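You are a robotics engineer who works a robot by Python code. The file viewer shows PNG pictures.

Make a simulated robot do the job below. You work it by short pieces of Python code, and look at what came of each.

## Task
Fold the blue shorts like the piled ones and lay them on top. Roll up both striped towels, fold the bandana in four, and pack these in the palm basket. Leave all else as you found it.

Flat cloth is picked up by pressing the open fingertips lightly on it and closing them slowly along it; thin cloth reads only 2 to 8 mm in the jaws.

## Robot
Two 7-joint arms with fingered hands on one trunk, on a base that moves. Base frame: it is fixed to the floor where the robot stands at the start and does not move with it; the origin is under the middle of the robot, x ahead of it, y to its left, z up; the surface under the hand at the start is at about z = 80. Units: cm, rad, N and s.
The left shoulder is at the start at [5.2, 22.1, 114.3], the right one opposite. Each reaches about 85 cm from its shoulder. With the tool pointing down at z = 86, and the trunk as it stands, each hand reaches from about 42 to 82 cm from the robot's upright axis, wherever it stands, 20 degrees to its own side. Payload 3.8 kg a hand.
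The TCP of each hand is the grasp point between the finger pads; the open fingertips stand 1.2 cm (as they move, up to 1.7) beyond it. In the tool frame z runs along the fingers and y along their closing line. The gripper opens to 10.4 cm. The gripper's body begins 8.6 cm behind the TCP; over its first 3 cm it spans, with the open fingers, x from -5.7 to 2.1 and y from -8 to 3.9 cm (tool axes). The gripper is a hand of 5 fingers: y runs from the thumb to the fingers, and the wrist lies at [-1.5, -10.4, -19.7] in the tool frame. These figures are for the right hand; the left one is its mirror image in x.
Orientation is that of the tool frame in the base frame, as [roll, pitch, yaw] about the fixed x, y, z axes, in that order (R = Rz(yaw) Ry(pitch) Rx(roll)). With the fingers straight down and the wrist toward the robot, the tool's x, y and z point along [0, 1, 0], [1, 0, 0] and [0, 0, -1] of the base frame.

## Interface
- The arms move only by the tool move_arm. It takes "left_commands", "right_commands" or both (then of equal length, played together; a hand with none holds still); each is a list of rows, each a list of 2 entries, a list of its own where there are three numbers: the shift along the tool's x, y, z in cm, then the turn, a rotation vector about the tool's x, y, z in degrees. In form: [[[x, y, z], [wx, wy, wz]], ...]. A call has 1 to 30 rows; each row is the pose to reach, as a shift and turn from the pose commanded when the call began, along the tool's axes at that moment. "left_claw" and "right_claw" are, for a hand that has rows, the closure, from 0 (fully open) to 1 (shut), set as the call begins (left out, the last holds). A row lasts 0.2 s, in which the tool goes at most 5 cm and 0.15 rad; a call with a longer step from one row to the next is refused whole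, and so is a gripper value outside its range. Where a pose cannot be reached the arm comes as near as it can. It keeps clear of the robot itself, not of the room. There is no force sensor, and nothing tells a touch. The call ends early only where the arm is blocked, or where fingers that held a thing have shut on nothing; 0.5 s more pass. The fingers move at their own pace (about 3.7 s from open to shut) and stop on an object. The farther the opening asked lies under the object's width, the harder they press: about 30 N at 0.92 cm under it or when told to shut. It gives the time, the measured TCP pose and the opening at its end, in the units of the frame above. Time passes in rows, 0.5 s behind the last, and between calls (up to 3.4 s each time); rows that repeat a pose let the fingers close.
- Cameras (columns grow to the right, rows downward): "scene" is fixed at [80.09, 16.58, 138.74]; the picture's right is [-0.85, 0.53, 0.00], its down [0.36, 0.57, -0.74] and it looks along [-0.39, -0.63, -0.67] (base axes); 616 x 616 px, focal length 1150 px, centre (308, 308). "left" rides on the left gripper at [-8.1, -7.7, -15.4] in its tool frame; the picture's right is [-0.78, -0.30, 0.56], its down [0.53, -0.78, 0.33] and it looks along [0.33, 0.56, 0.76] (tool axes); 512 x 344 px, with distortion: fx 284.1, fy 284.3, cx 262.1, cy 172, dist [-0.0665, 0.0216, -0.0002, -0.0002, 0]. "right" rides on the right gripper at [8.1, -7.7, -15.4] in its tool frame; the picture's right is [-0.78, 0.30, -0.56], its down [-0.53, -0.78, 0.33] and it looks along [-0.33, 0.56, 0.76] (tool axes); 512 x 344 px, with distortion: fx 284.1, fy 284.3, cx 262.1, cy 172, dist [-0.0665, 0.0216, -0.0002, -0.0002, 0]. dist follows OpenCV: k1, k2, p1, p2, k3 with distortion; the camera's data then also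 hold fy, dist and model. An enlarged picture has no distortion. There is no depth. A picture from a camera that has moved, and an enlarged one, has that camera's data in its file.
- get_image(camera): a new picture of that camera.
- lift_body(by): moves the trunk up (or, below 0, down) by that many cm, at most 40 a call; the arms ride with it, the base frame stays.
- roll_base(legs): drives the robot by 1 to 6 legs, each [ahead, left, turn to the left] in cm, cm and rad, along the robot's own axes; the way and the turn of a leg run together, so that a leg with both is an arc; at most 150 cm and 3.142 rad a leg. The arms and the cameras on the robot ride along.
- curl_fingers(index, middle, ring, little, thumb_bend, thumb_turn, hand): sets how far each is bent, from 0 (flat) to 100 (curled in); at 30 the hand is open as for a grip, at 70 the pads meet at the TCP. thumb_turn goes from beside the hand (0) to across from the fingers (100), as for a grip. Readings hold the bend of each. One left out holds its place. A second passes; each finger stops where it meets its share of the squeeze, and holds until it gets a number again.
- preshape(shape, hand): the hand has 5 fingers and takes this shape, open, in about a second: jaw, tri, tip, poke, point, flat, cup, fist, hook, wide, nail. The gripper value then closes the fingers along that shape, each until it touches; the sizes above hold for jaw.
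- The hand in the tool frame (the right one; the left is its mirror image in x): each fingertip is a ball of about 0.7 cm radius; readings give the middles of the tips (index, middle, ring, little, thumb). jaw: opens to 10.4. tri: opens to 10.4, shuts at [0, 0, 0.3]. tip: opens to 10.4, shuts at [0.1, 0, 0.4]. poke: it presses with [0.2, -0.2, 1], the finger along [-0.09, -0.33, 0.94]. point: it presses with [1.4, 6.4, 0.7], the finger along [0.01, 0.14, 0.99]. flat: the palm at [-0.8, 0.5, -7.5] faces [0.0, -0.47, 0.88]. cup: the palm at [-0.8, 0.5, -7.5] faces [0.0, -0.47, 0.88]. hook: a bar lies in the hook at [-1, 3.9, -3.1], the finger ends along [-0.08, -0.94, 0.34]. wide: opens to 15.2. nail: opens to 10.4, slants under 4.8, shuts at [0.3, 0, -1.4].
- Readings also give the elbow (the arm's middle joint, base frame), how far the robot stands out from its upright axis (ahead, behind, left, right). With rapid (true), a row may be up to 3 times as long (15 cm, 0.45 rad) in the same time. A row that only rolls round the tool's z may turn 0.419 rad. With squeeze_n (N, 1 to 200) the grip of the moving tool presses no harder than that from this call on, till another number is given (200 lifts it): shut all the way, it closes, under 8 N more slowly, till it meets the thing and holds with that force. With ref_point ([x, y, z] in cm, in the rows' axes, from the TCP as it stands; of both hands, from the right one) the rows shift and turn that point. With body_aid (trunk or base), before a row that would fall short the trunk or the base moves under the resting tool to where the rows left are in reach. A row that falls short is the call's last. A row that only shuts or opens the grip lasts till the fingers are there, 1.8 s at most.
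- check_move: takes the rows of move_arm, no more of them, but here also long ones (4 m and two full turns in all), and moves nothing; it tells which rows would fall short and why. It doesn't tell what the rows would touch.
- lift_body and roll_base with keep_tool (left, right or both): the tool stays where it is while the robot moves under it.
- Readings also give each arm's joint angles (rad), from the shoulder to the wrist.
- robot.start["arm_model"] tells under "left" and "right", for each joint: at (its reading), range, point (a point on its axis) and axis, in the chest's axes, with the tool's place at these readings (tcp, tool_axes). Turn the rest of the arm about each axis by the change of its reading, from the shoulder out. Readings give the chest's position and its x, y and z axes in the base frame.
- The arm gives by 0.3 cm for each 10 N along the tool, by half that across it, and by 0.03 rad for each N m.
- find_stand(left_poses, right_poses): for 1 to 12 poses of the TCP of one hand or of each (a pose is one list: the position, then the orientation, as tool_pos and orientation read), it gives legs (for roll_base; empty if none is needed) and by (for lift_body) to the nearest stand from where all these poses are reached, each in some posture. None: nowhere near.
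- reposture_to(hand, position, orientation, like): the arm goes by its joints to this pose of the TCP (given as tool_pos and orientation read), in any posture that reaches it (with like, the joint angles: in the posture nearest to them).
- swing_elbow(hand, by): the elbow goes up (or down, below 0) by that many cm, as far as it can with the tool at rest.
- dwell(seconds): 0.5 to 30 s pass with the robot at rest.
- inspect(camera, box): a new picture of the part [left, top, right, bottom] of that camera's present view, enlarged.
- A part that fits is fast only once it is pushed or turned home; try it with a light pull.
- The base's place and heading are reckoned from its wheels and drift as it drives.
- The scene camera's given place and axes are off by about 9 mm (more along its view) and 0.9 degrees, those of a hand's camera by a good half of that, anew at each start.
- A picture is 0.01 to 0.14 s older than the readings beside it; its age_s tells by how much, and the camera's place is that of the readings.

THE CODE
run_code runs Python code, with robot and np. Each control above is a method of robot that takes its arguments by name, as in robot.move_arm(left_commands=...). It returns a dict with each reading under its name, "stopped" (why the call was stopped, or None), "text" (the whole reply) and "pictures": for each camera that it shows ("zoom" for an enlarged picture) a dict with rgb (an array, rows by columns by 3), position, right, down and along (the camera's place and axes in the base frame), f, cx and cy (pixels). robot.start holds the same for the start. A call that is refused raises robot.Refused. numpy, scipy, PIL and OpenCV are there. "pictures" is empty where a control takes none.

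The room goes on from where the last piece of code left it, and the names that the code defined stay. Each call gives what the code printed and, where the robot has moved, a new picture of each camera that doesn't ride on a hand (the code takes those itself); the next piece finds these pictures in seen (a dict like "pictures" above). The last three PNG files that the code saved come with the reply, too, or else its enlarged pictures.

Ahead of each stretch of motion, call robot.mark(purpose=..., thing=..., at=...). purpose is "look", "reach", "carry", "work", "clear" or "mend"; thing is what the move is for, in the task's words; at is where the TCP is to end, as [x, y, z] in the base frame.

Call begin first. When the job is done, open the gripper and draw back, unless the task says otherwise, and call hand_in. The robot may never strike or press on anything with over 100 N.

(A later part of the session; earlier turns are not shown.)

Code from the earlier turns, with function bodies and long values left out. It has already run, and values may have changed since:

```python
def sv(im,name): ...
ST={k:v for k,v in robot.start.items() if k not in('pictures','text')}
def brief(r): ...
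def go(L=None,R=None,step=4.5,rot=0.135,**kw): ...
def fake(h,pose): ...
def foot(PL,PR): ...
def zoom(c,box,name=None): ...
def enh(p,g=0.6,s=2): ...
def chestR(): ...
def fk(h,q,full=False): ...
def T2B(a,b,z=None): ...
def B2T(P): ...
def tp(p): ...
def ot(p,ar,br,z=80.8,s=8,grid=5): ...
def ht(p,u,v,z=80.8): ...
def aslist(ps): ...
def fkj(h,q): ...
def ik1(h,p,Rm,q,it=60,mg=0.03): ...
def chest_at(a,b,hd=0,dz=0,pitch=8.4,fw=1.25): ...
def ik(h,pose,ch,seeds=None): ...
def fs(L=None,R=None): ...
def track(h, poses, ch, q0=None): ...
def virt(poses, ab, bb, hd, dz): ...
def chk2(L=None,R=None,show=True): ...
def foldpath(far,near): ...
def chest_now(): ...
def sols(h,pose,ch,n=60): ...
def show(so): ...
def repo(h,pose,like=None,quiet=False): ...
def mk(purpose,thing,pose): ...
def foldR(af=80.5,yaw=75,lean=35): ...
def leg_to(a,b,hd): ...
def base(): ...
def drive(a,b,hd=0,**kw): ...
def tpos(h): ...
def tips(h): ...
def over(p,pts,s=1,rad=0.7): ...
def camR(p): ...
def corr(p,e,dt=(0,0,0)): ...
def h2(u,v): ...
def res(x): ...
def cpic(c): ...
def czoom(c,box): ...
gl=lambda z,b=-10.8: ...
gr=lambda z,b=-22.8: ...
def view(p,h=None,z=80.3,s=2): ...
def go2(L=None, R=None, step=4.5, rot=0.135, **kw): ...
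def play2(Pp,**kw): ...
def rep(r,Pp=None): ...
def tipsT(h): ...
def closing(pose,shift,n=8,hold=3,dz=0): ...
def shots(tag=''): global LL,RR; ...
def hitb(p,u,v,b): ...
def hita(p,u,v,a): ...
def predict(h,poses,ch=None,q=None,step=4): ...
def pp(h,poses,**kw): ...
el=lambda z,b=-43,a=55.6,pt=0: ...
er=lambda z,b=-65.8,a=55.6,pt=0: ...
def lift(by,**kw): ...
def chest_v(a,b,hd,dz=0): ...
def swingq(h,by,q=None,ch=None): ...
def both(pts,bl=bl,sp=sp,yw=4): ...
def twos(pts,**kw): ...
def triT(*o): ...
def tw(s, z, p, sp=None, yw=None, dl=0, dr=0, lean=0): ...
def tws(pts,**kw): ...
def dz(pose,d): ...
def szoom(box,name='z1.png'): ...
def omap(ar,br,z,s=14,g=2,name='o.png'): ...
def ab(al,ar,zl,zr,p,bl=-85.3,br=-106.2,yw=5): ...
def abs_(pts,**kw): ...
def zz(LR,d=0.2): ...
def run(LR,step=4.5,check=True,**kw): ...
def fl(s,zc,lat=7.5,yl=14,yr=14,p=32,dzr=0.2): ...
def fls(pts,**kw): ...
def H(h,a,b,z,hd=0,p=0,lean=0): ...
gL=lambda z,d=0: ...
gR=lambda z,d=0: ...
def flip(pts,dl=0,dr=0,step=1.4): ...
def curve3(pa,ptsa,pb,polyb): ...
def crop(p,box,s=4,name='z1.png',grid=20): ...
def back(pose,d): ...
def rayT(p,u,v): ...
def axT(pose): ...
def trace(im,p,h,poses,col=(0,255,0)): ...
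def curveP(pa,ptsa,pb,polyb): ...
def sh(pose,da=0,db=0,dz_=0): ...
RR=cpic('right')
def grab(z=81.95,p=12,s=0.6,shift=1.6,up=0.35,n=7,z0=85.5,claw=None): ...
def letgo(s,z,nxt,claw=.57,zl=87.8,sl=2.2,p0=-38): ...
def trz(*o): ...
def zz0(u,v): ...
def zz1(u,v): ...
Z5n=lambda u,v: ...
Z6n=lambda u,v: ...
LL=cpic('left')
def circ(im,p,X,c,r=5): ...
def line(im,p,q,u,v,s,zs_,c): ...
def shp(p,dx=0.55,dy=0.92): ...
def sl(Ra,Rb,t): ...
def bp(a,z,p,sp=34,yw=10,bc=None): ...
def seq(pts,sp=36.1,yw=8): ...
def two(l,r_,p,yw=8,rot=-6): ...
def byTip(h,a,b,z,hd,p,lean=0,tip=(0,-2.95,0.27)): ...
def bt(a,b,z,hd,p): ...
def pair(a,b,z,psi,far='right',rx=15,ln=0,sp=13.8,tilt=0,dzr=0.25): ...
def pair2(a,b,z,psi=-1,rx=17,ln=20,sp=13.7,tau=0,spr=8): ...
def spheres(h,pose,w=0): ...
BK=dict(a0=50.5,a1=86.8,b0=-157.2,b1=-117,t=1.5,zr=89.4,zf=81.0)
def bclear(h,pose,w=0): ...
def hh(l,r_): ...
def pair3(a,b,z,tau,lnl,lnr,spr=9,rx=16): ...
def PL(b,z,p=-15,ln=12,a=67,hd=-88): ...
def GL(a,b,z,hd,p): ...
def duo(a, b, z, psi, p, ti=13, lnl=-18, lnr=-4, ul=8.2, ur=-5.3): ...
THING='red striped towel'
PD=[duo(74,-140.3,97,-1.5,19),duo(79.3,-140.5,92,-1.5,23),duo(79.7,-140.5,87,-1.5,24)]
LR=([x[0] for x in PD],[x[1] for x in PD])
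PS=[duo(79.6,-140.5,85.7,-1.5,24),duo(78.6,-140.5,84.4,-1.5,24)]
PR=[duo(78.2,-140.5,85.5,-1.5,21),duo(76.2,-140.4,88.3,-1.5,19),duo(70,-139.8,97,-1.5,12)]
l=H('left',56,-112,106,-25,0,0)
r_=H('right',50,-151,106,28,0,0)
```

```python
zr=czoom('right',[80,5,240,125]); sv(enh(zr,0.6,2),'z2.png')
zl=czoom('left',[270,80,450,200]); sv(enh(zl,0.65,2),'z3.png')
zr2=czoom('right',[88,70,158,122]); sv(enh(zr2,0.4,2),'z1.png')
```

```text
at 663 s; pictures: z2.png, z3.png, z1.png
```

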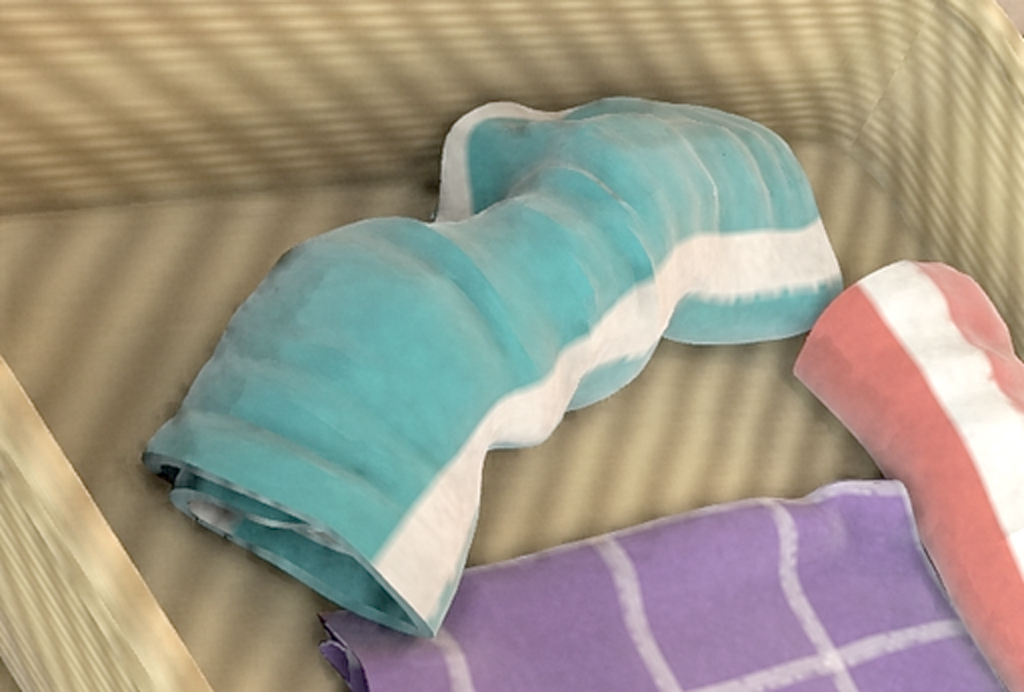

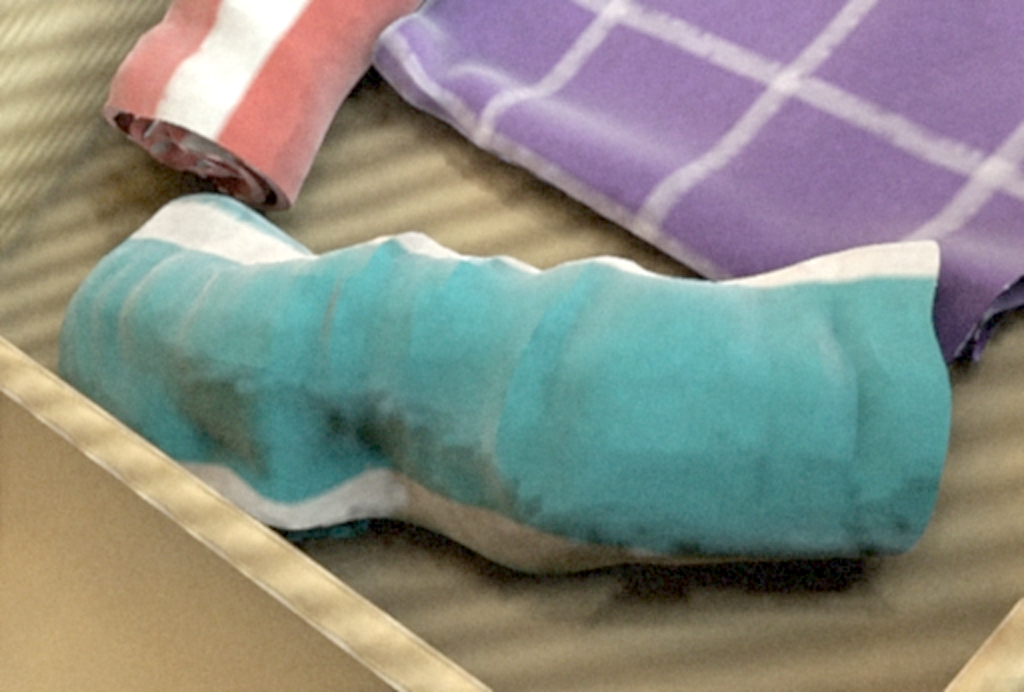

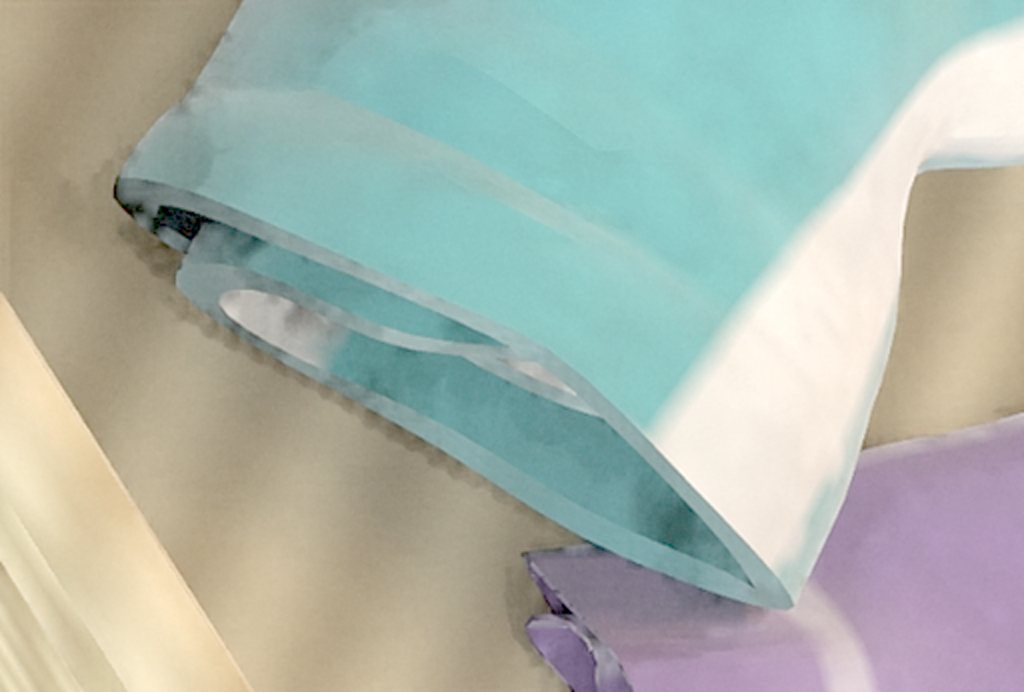

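```python
import numpy as np
from PIL import Image
ims={}
for c in ['scene','left','right']:
    r=robot.get_image(camera=c)
    p=r['pictures'][c]
    ims[c]=p
    im=Image.fromarray(np.asarray(p['rgb']).astype(np.uint8))
    im=im.resize((im.width*2,im.height*2),Image.LANCZOS)
    im.save(f'final_{c}.png')
print(r['text'][:1500])
```

```text
taken
at 663 s; pictures: final_scene.png, final_left.png, final_right.png
```

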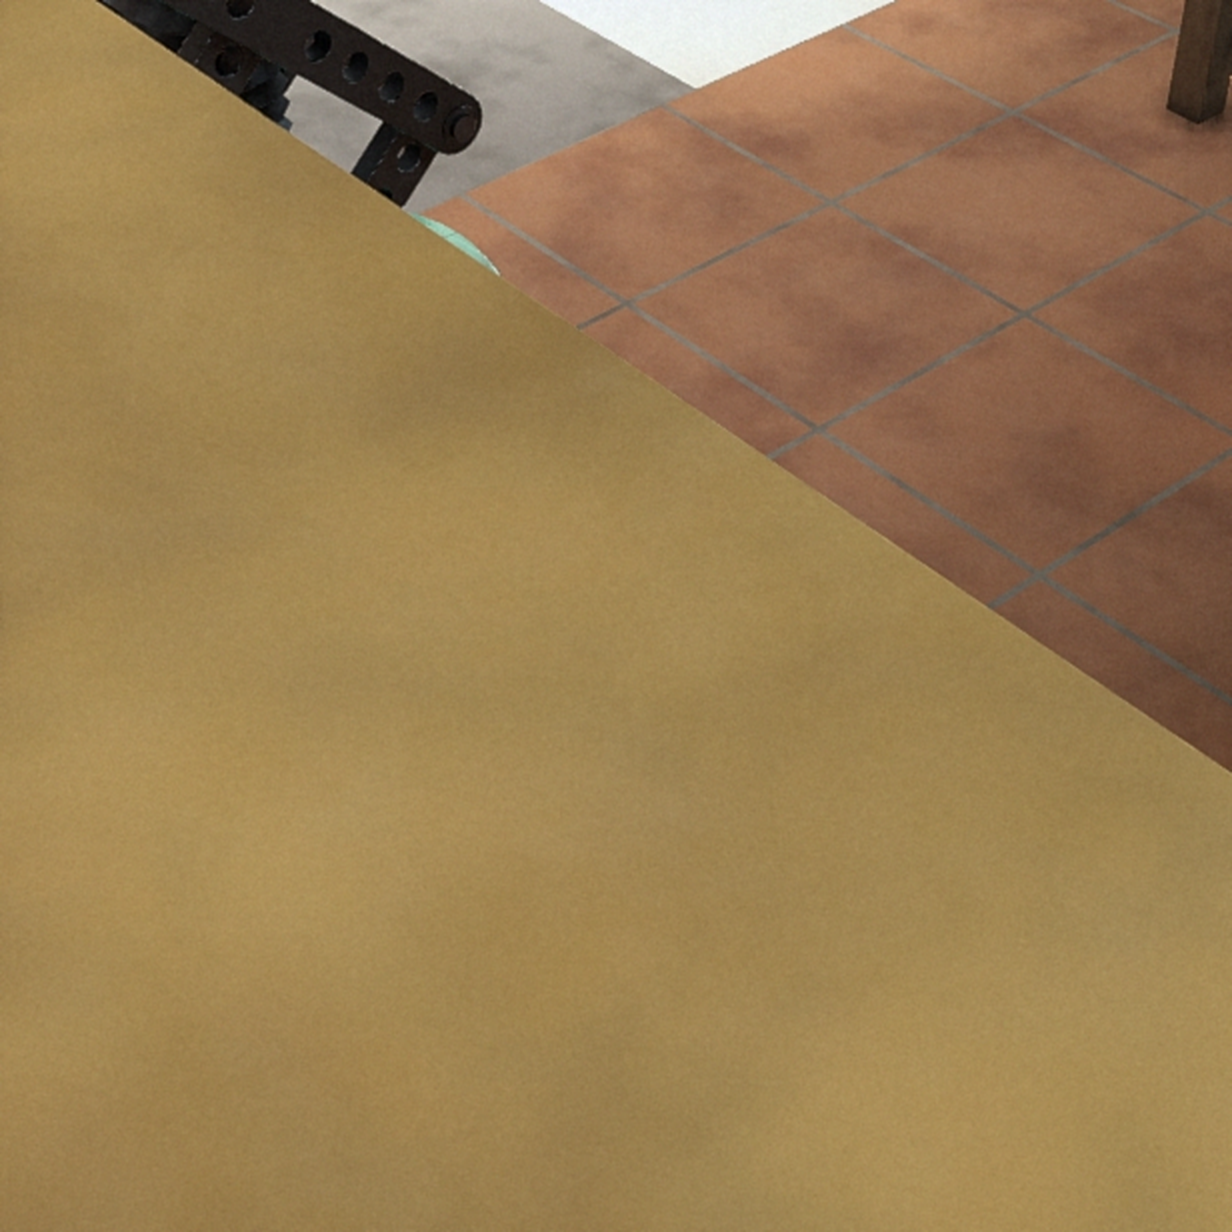

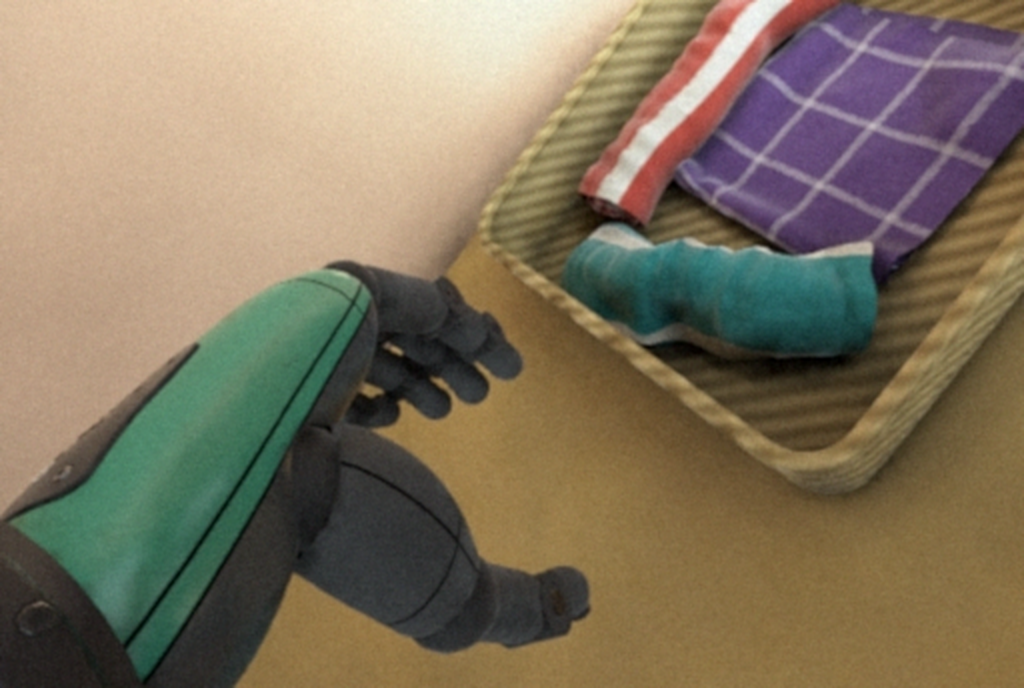

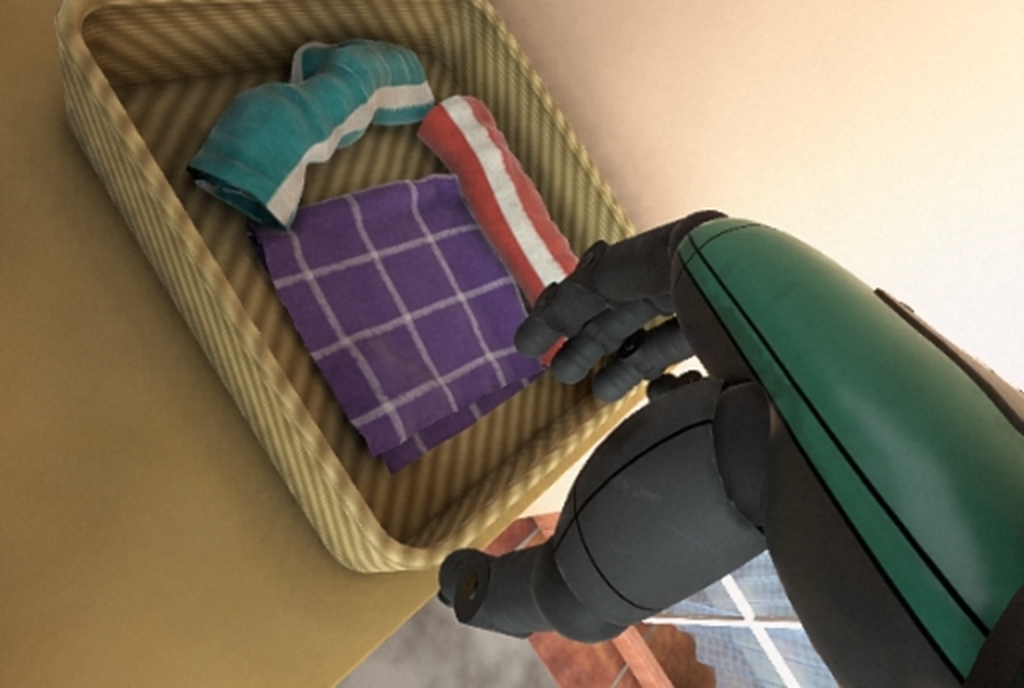

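```python
for c,box in [('left',[265,85,455,205]),('right',[80,5,240,125])]:
    r=robot.inspect(camera=c,box=box)
    p=r['pictures']['zoom']
    a=np.asarray(p['rgb']).astype(np.float32)
    a=255*(a/255)**0.7
    im=Image.fromarray(a.clip(0,255).astype(np.uint8))
    print(im.size)
    im=im.resize((im.width*2,im.height*2),Image.LANCZOS)
    im.save(f'fz_{c}.png')
```

```text
(512, 346)
(512, 346)
at 663 s; pictures: fz_left.png, fz_right.png
```

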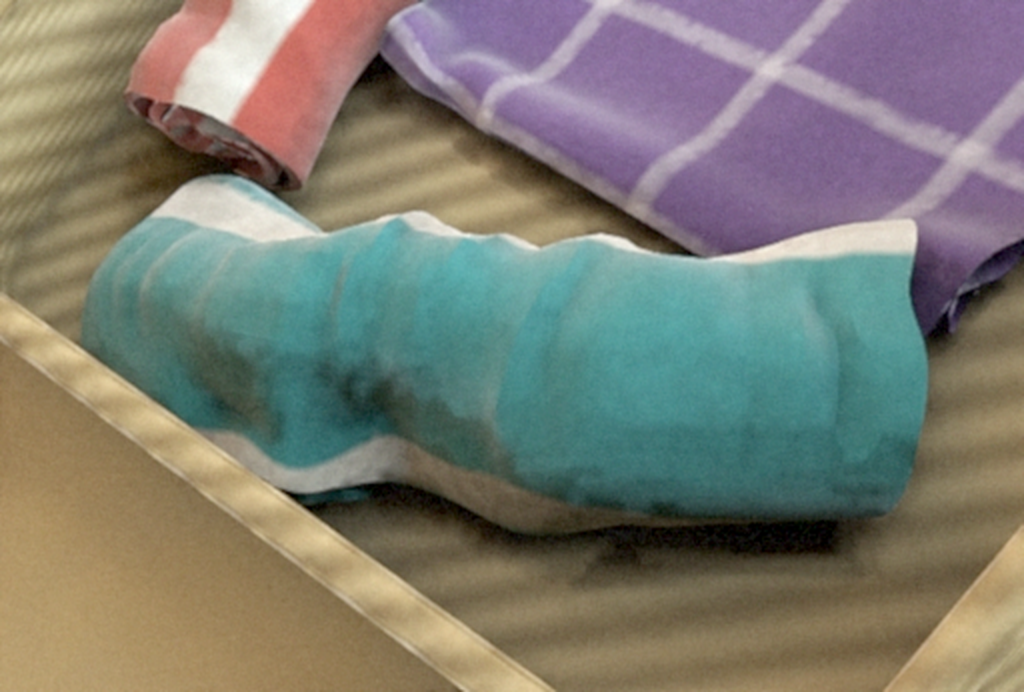

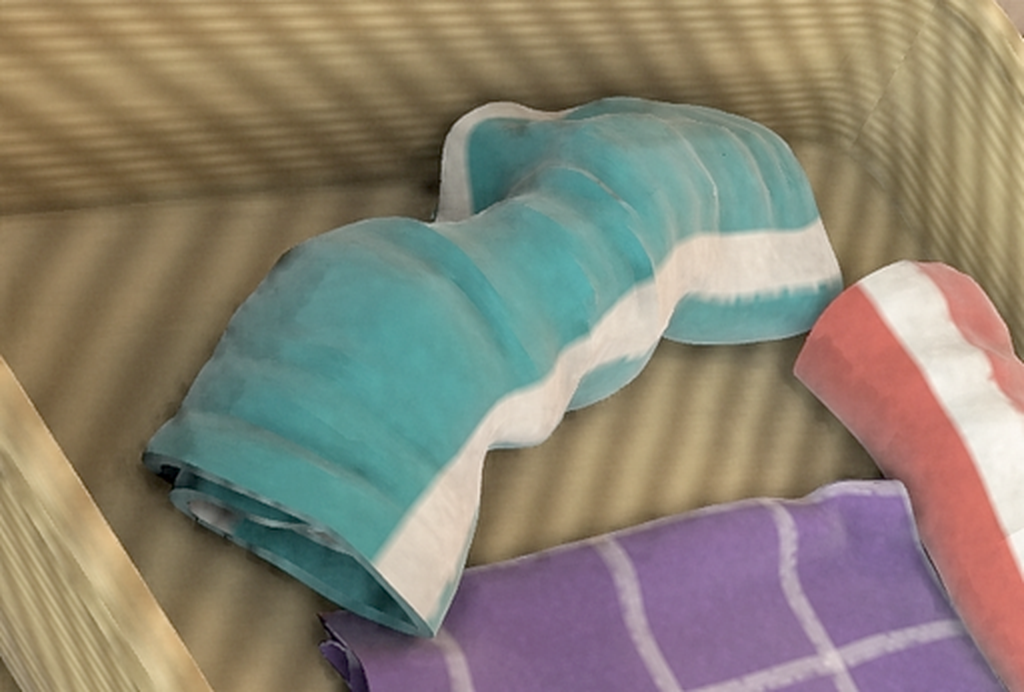

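```python
Lz=czoom('left',[240,50,480,250]); Rz=czoom('right',[50,0,270,160])
for nm,p in(('l',Lz),('r',Rz)):
    im=ot(p,(50,88),(-140,-114),z=83.0,s=22,grid=5)
    a=np.asarray(im).astype(float)/255
    sv((a**0.7*255).astype(np.uint8),f'top_{nm}.png')
print(BK)
print({k:(np.round(v,2) if not isinstance(v,(str,dict,type(None))) else '') for k,v in ST.items() if 'tool_pos' in k or 'opening' in k or 'joint' in k})
```

```text
{'a0': 50.5, 'a1': 86.4, 'b0': -157.5, 'b1': -117, 't': 1.5, 'zr': 89.4, 'zf': 81.0}
{'left_tool_pos': array([  72.88, -101.93,  106.  ]), 'left_joint angles': array([ 1.7 ,  1.25, -1.31,  1.9 ,  1.52, -1.19,  0.22]), 'right_tool_pos': array([  72.97, -141.38,  106.06]), 'right_joint angles': array([ 1.35,  0.98, -0.9 ,  2.17,  1.25, -1.46,  0.6 ]), "left joints allow a turn about the tool's z of": array([ 2.44, -3.14]), "right joints allow a turn about the tool's z of": array([ 2.79, -3.32])}
at 663 s; pictures: top_l.png, top_r.png
```

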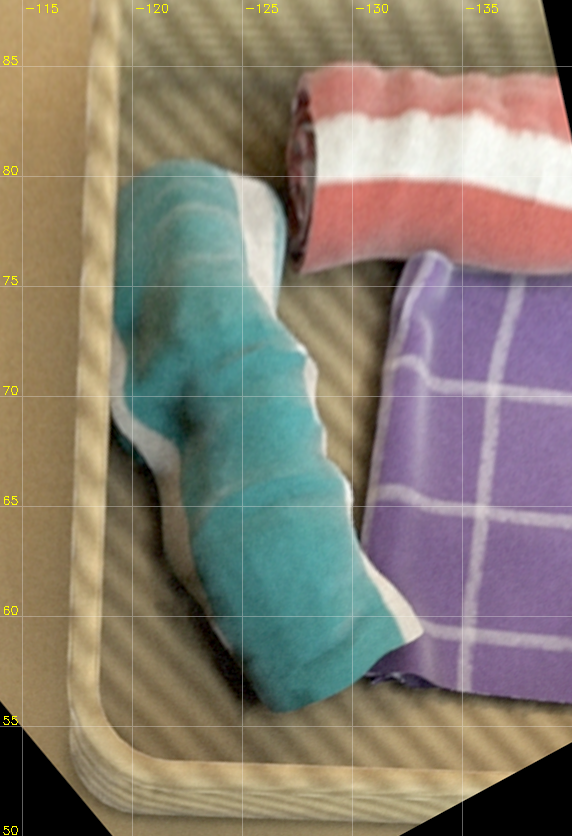

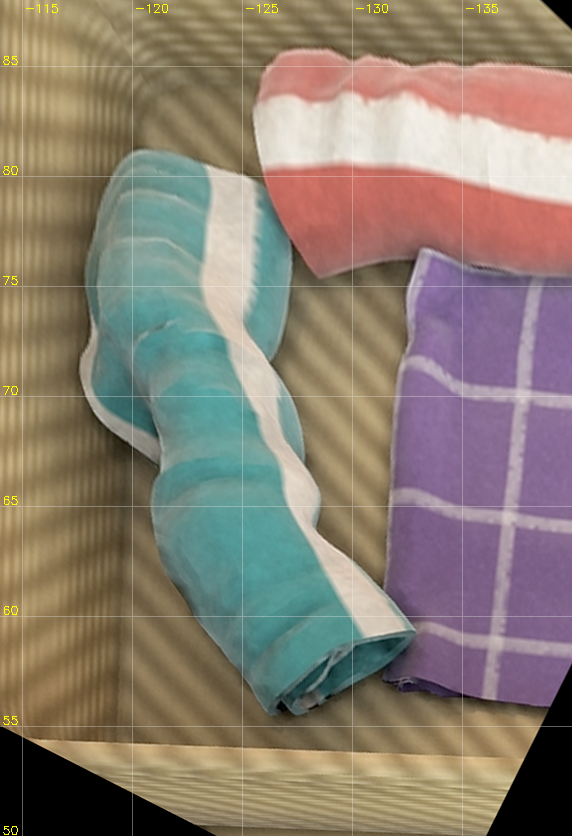

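Request:
hand_in()

```text
Handed in.
```

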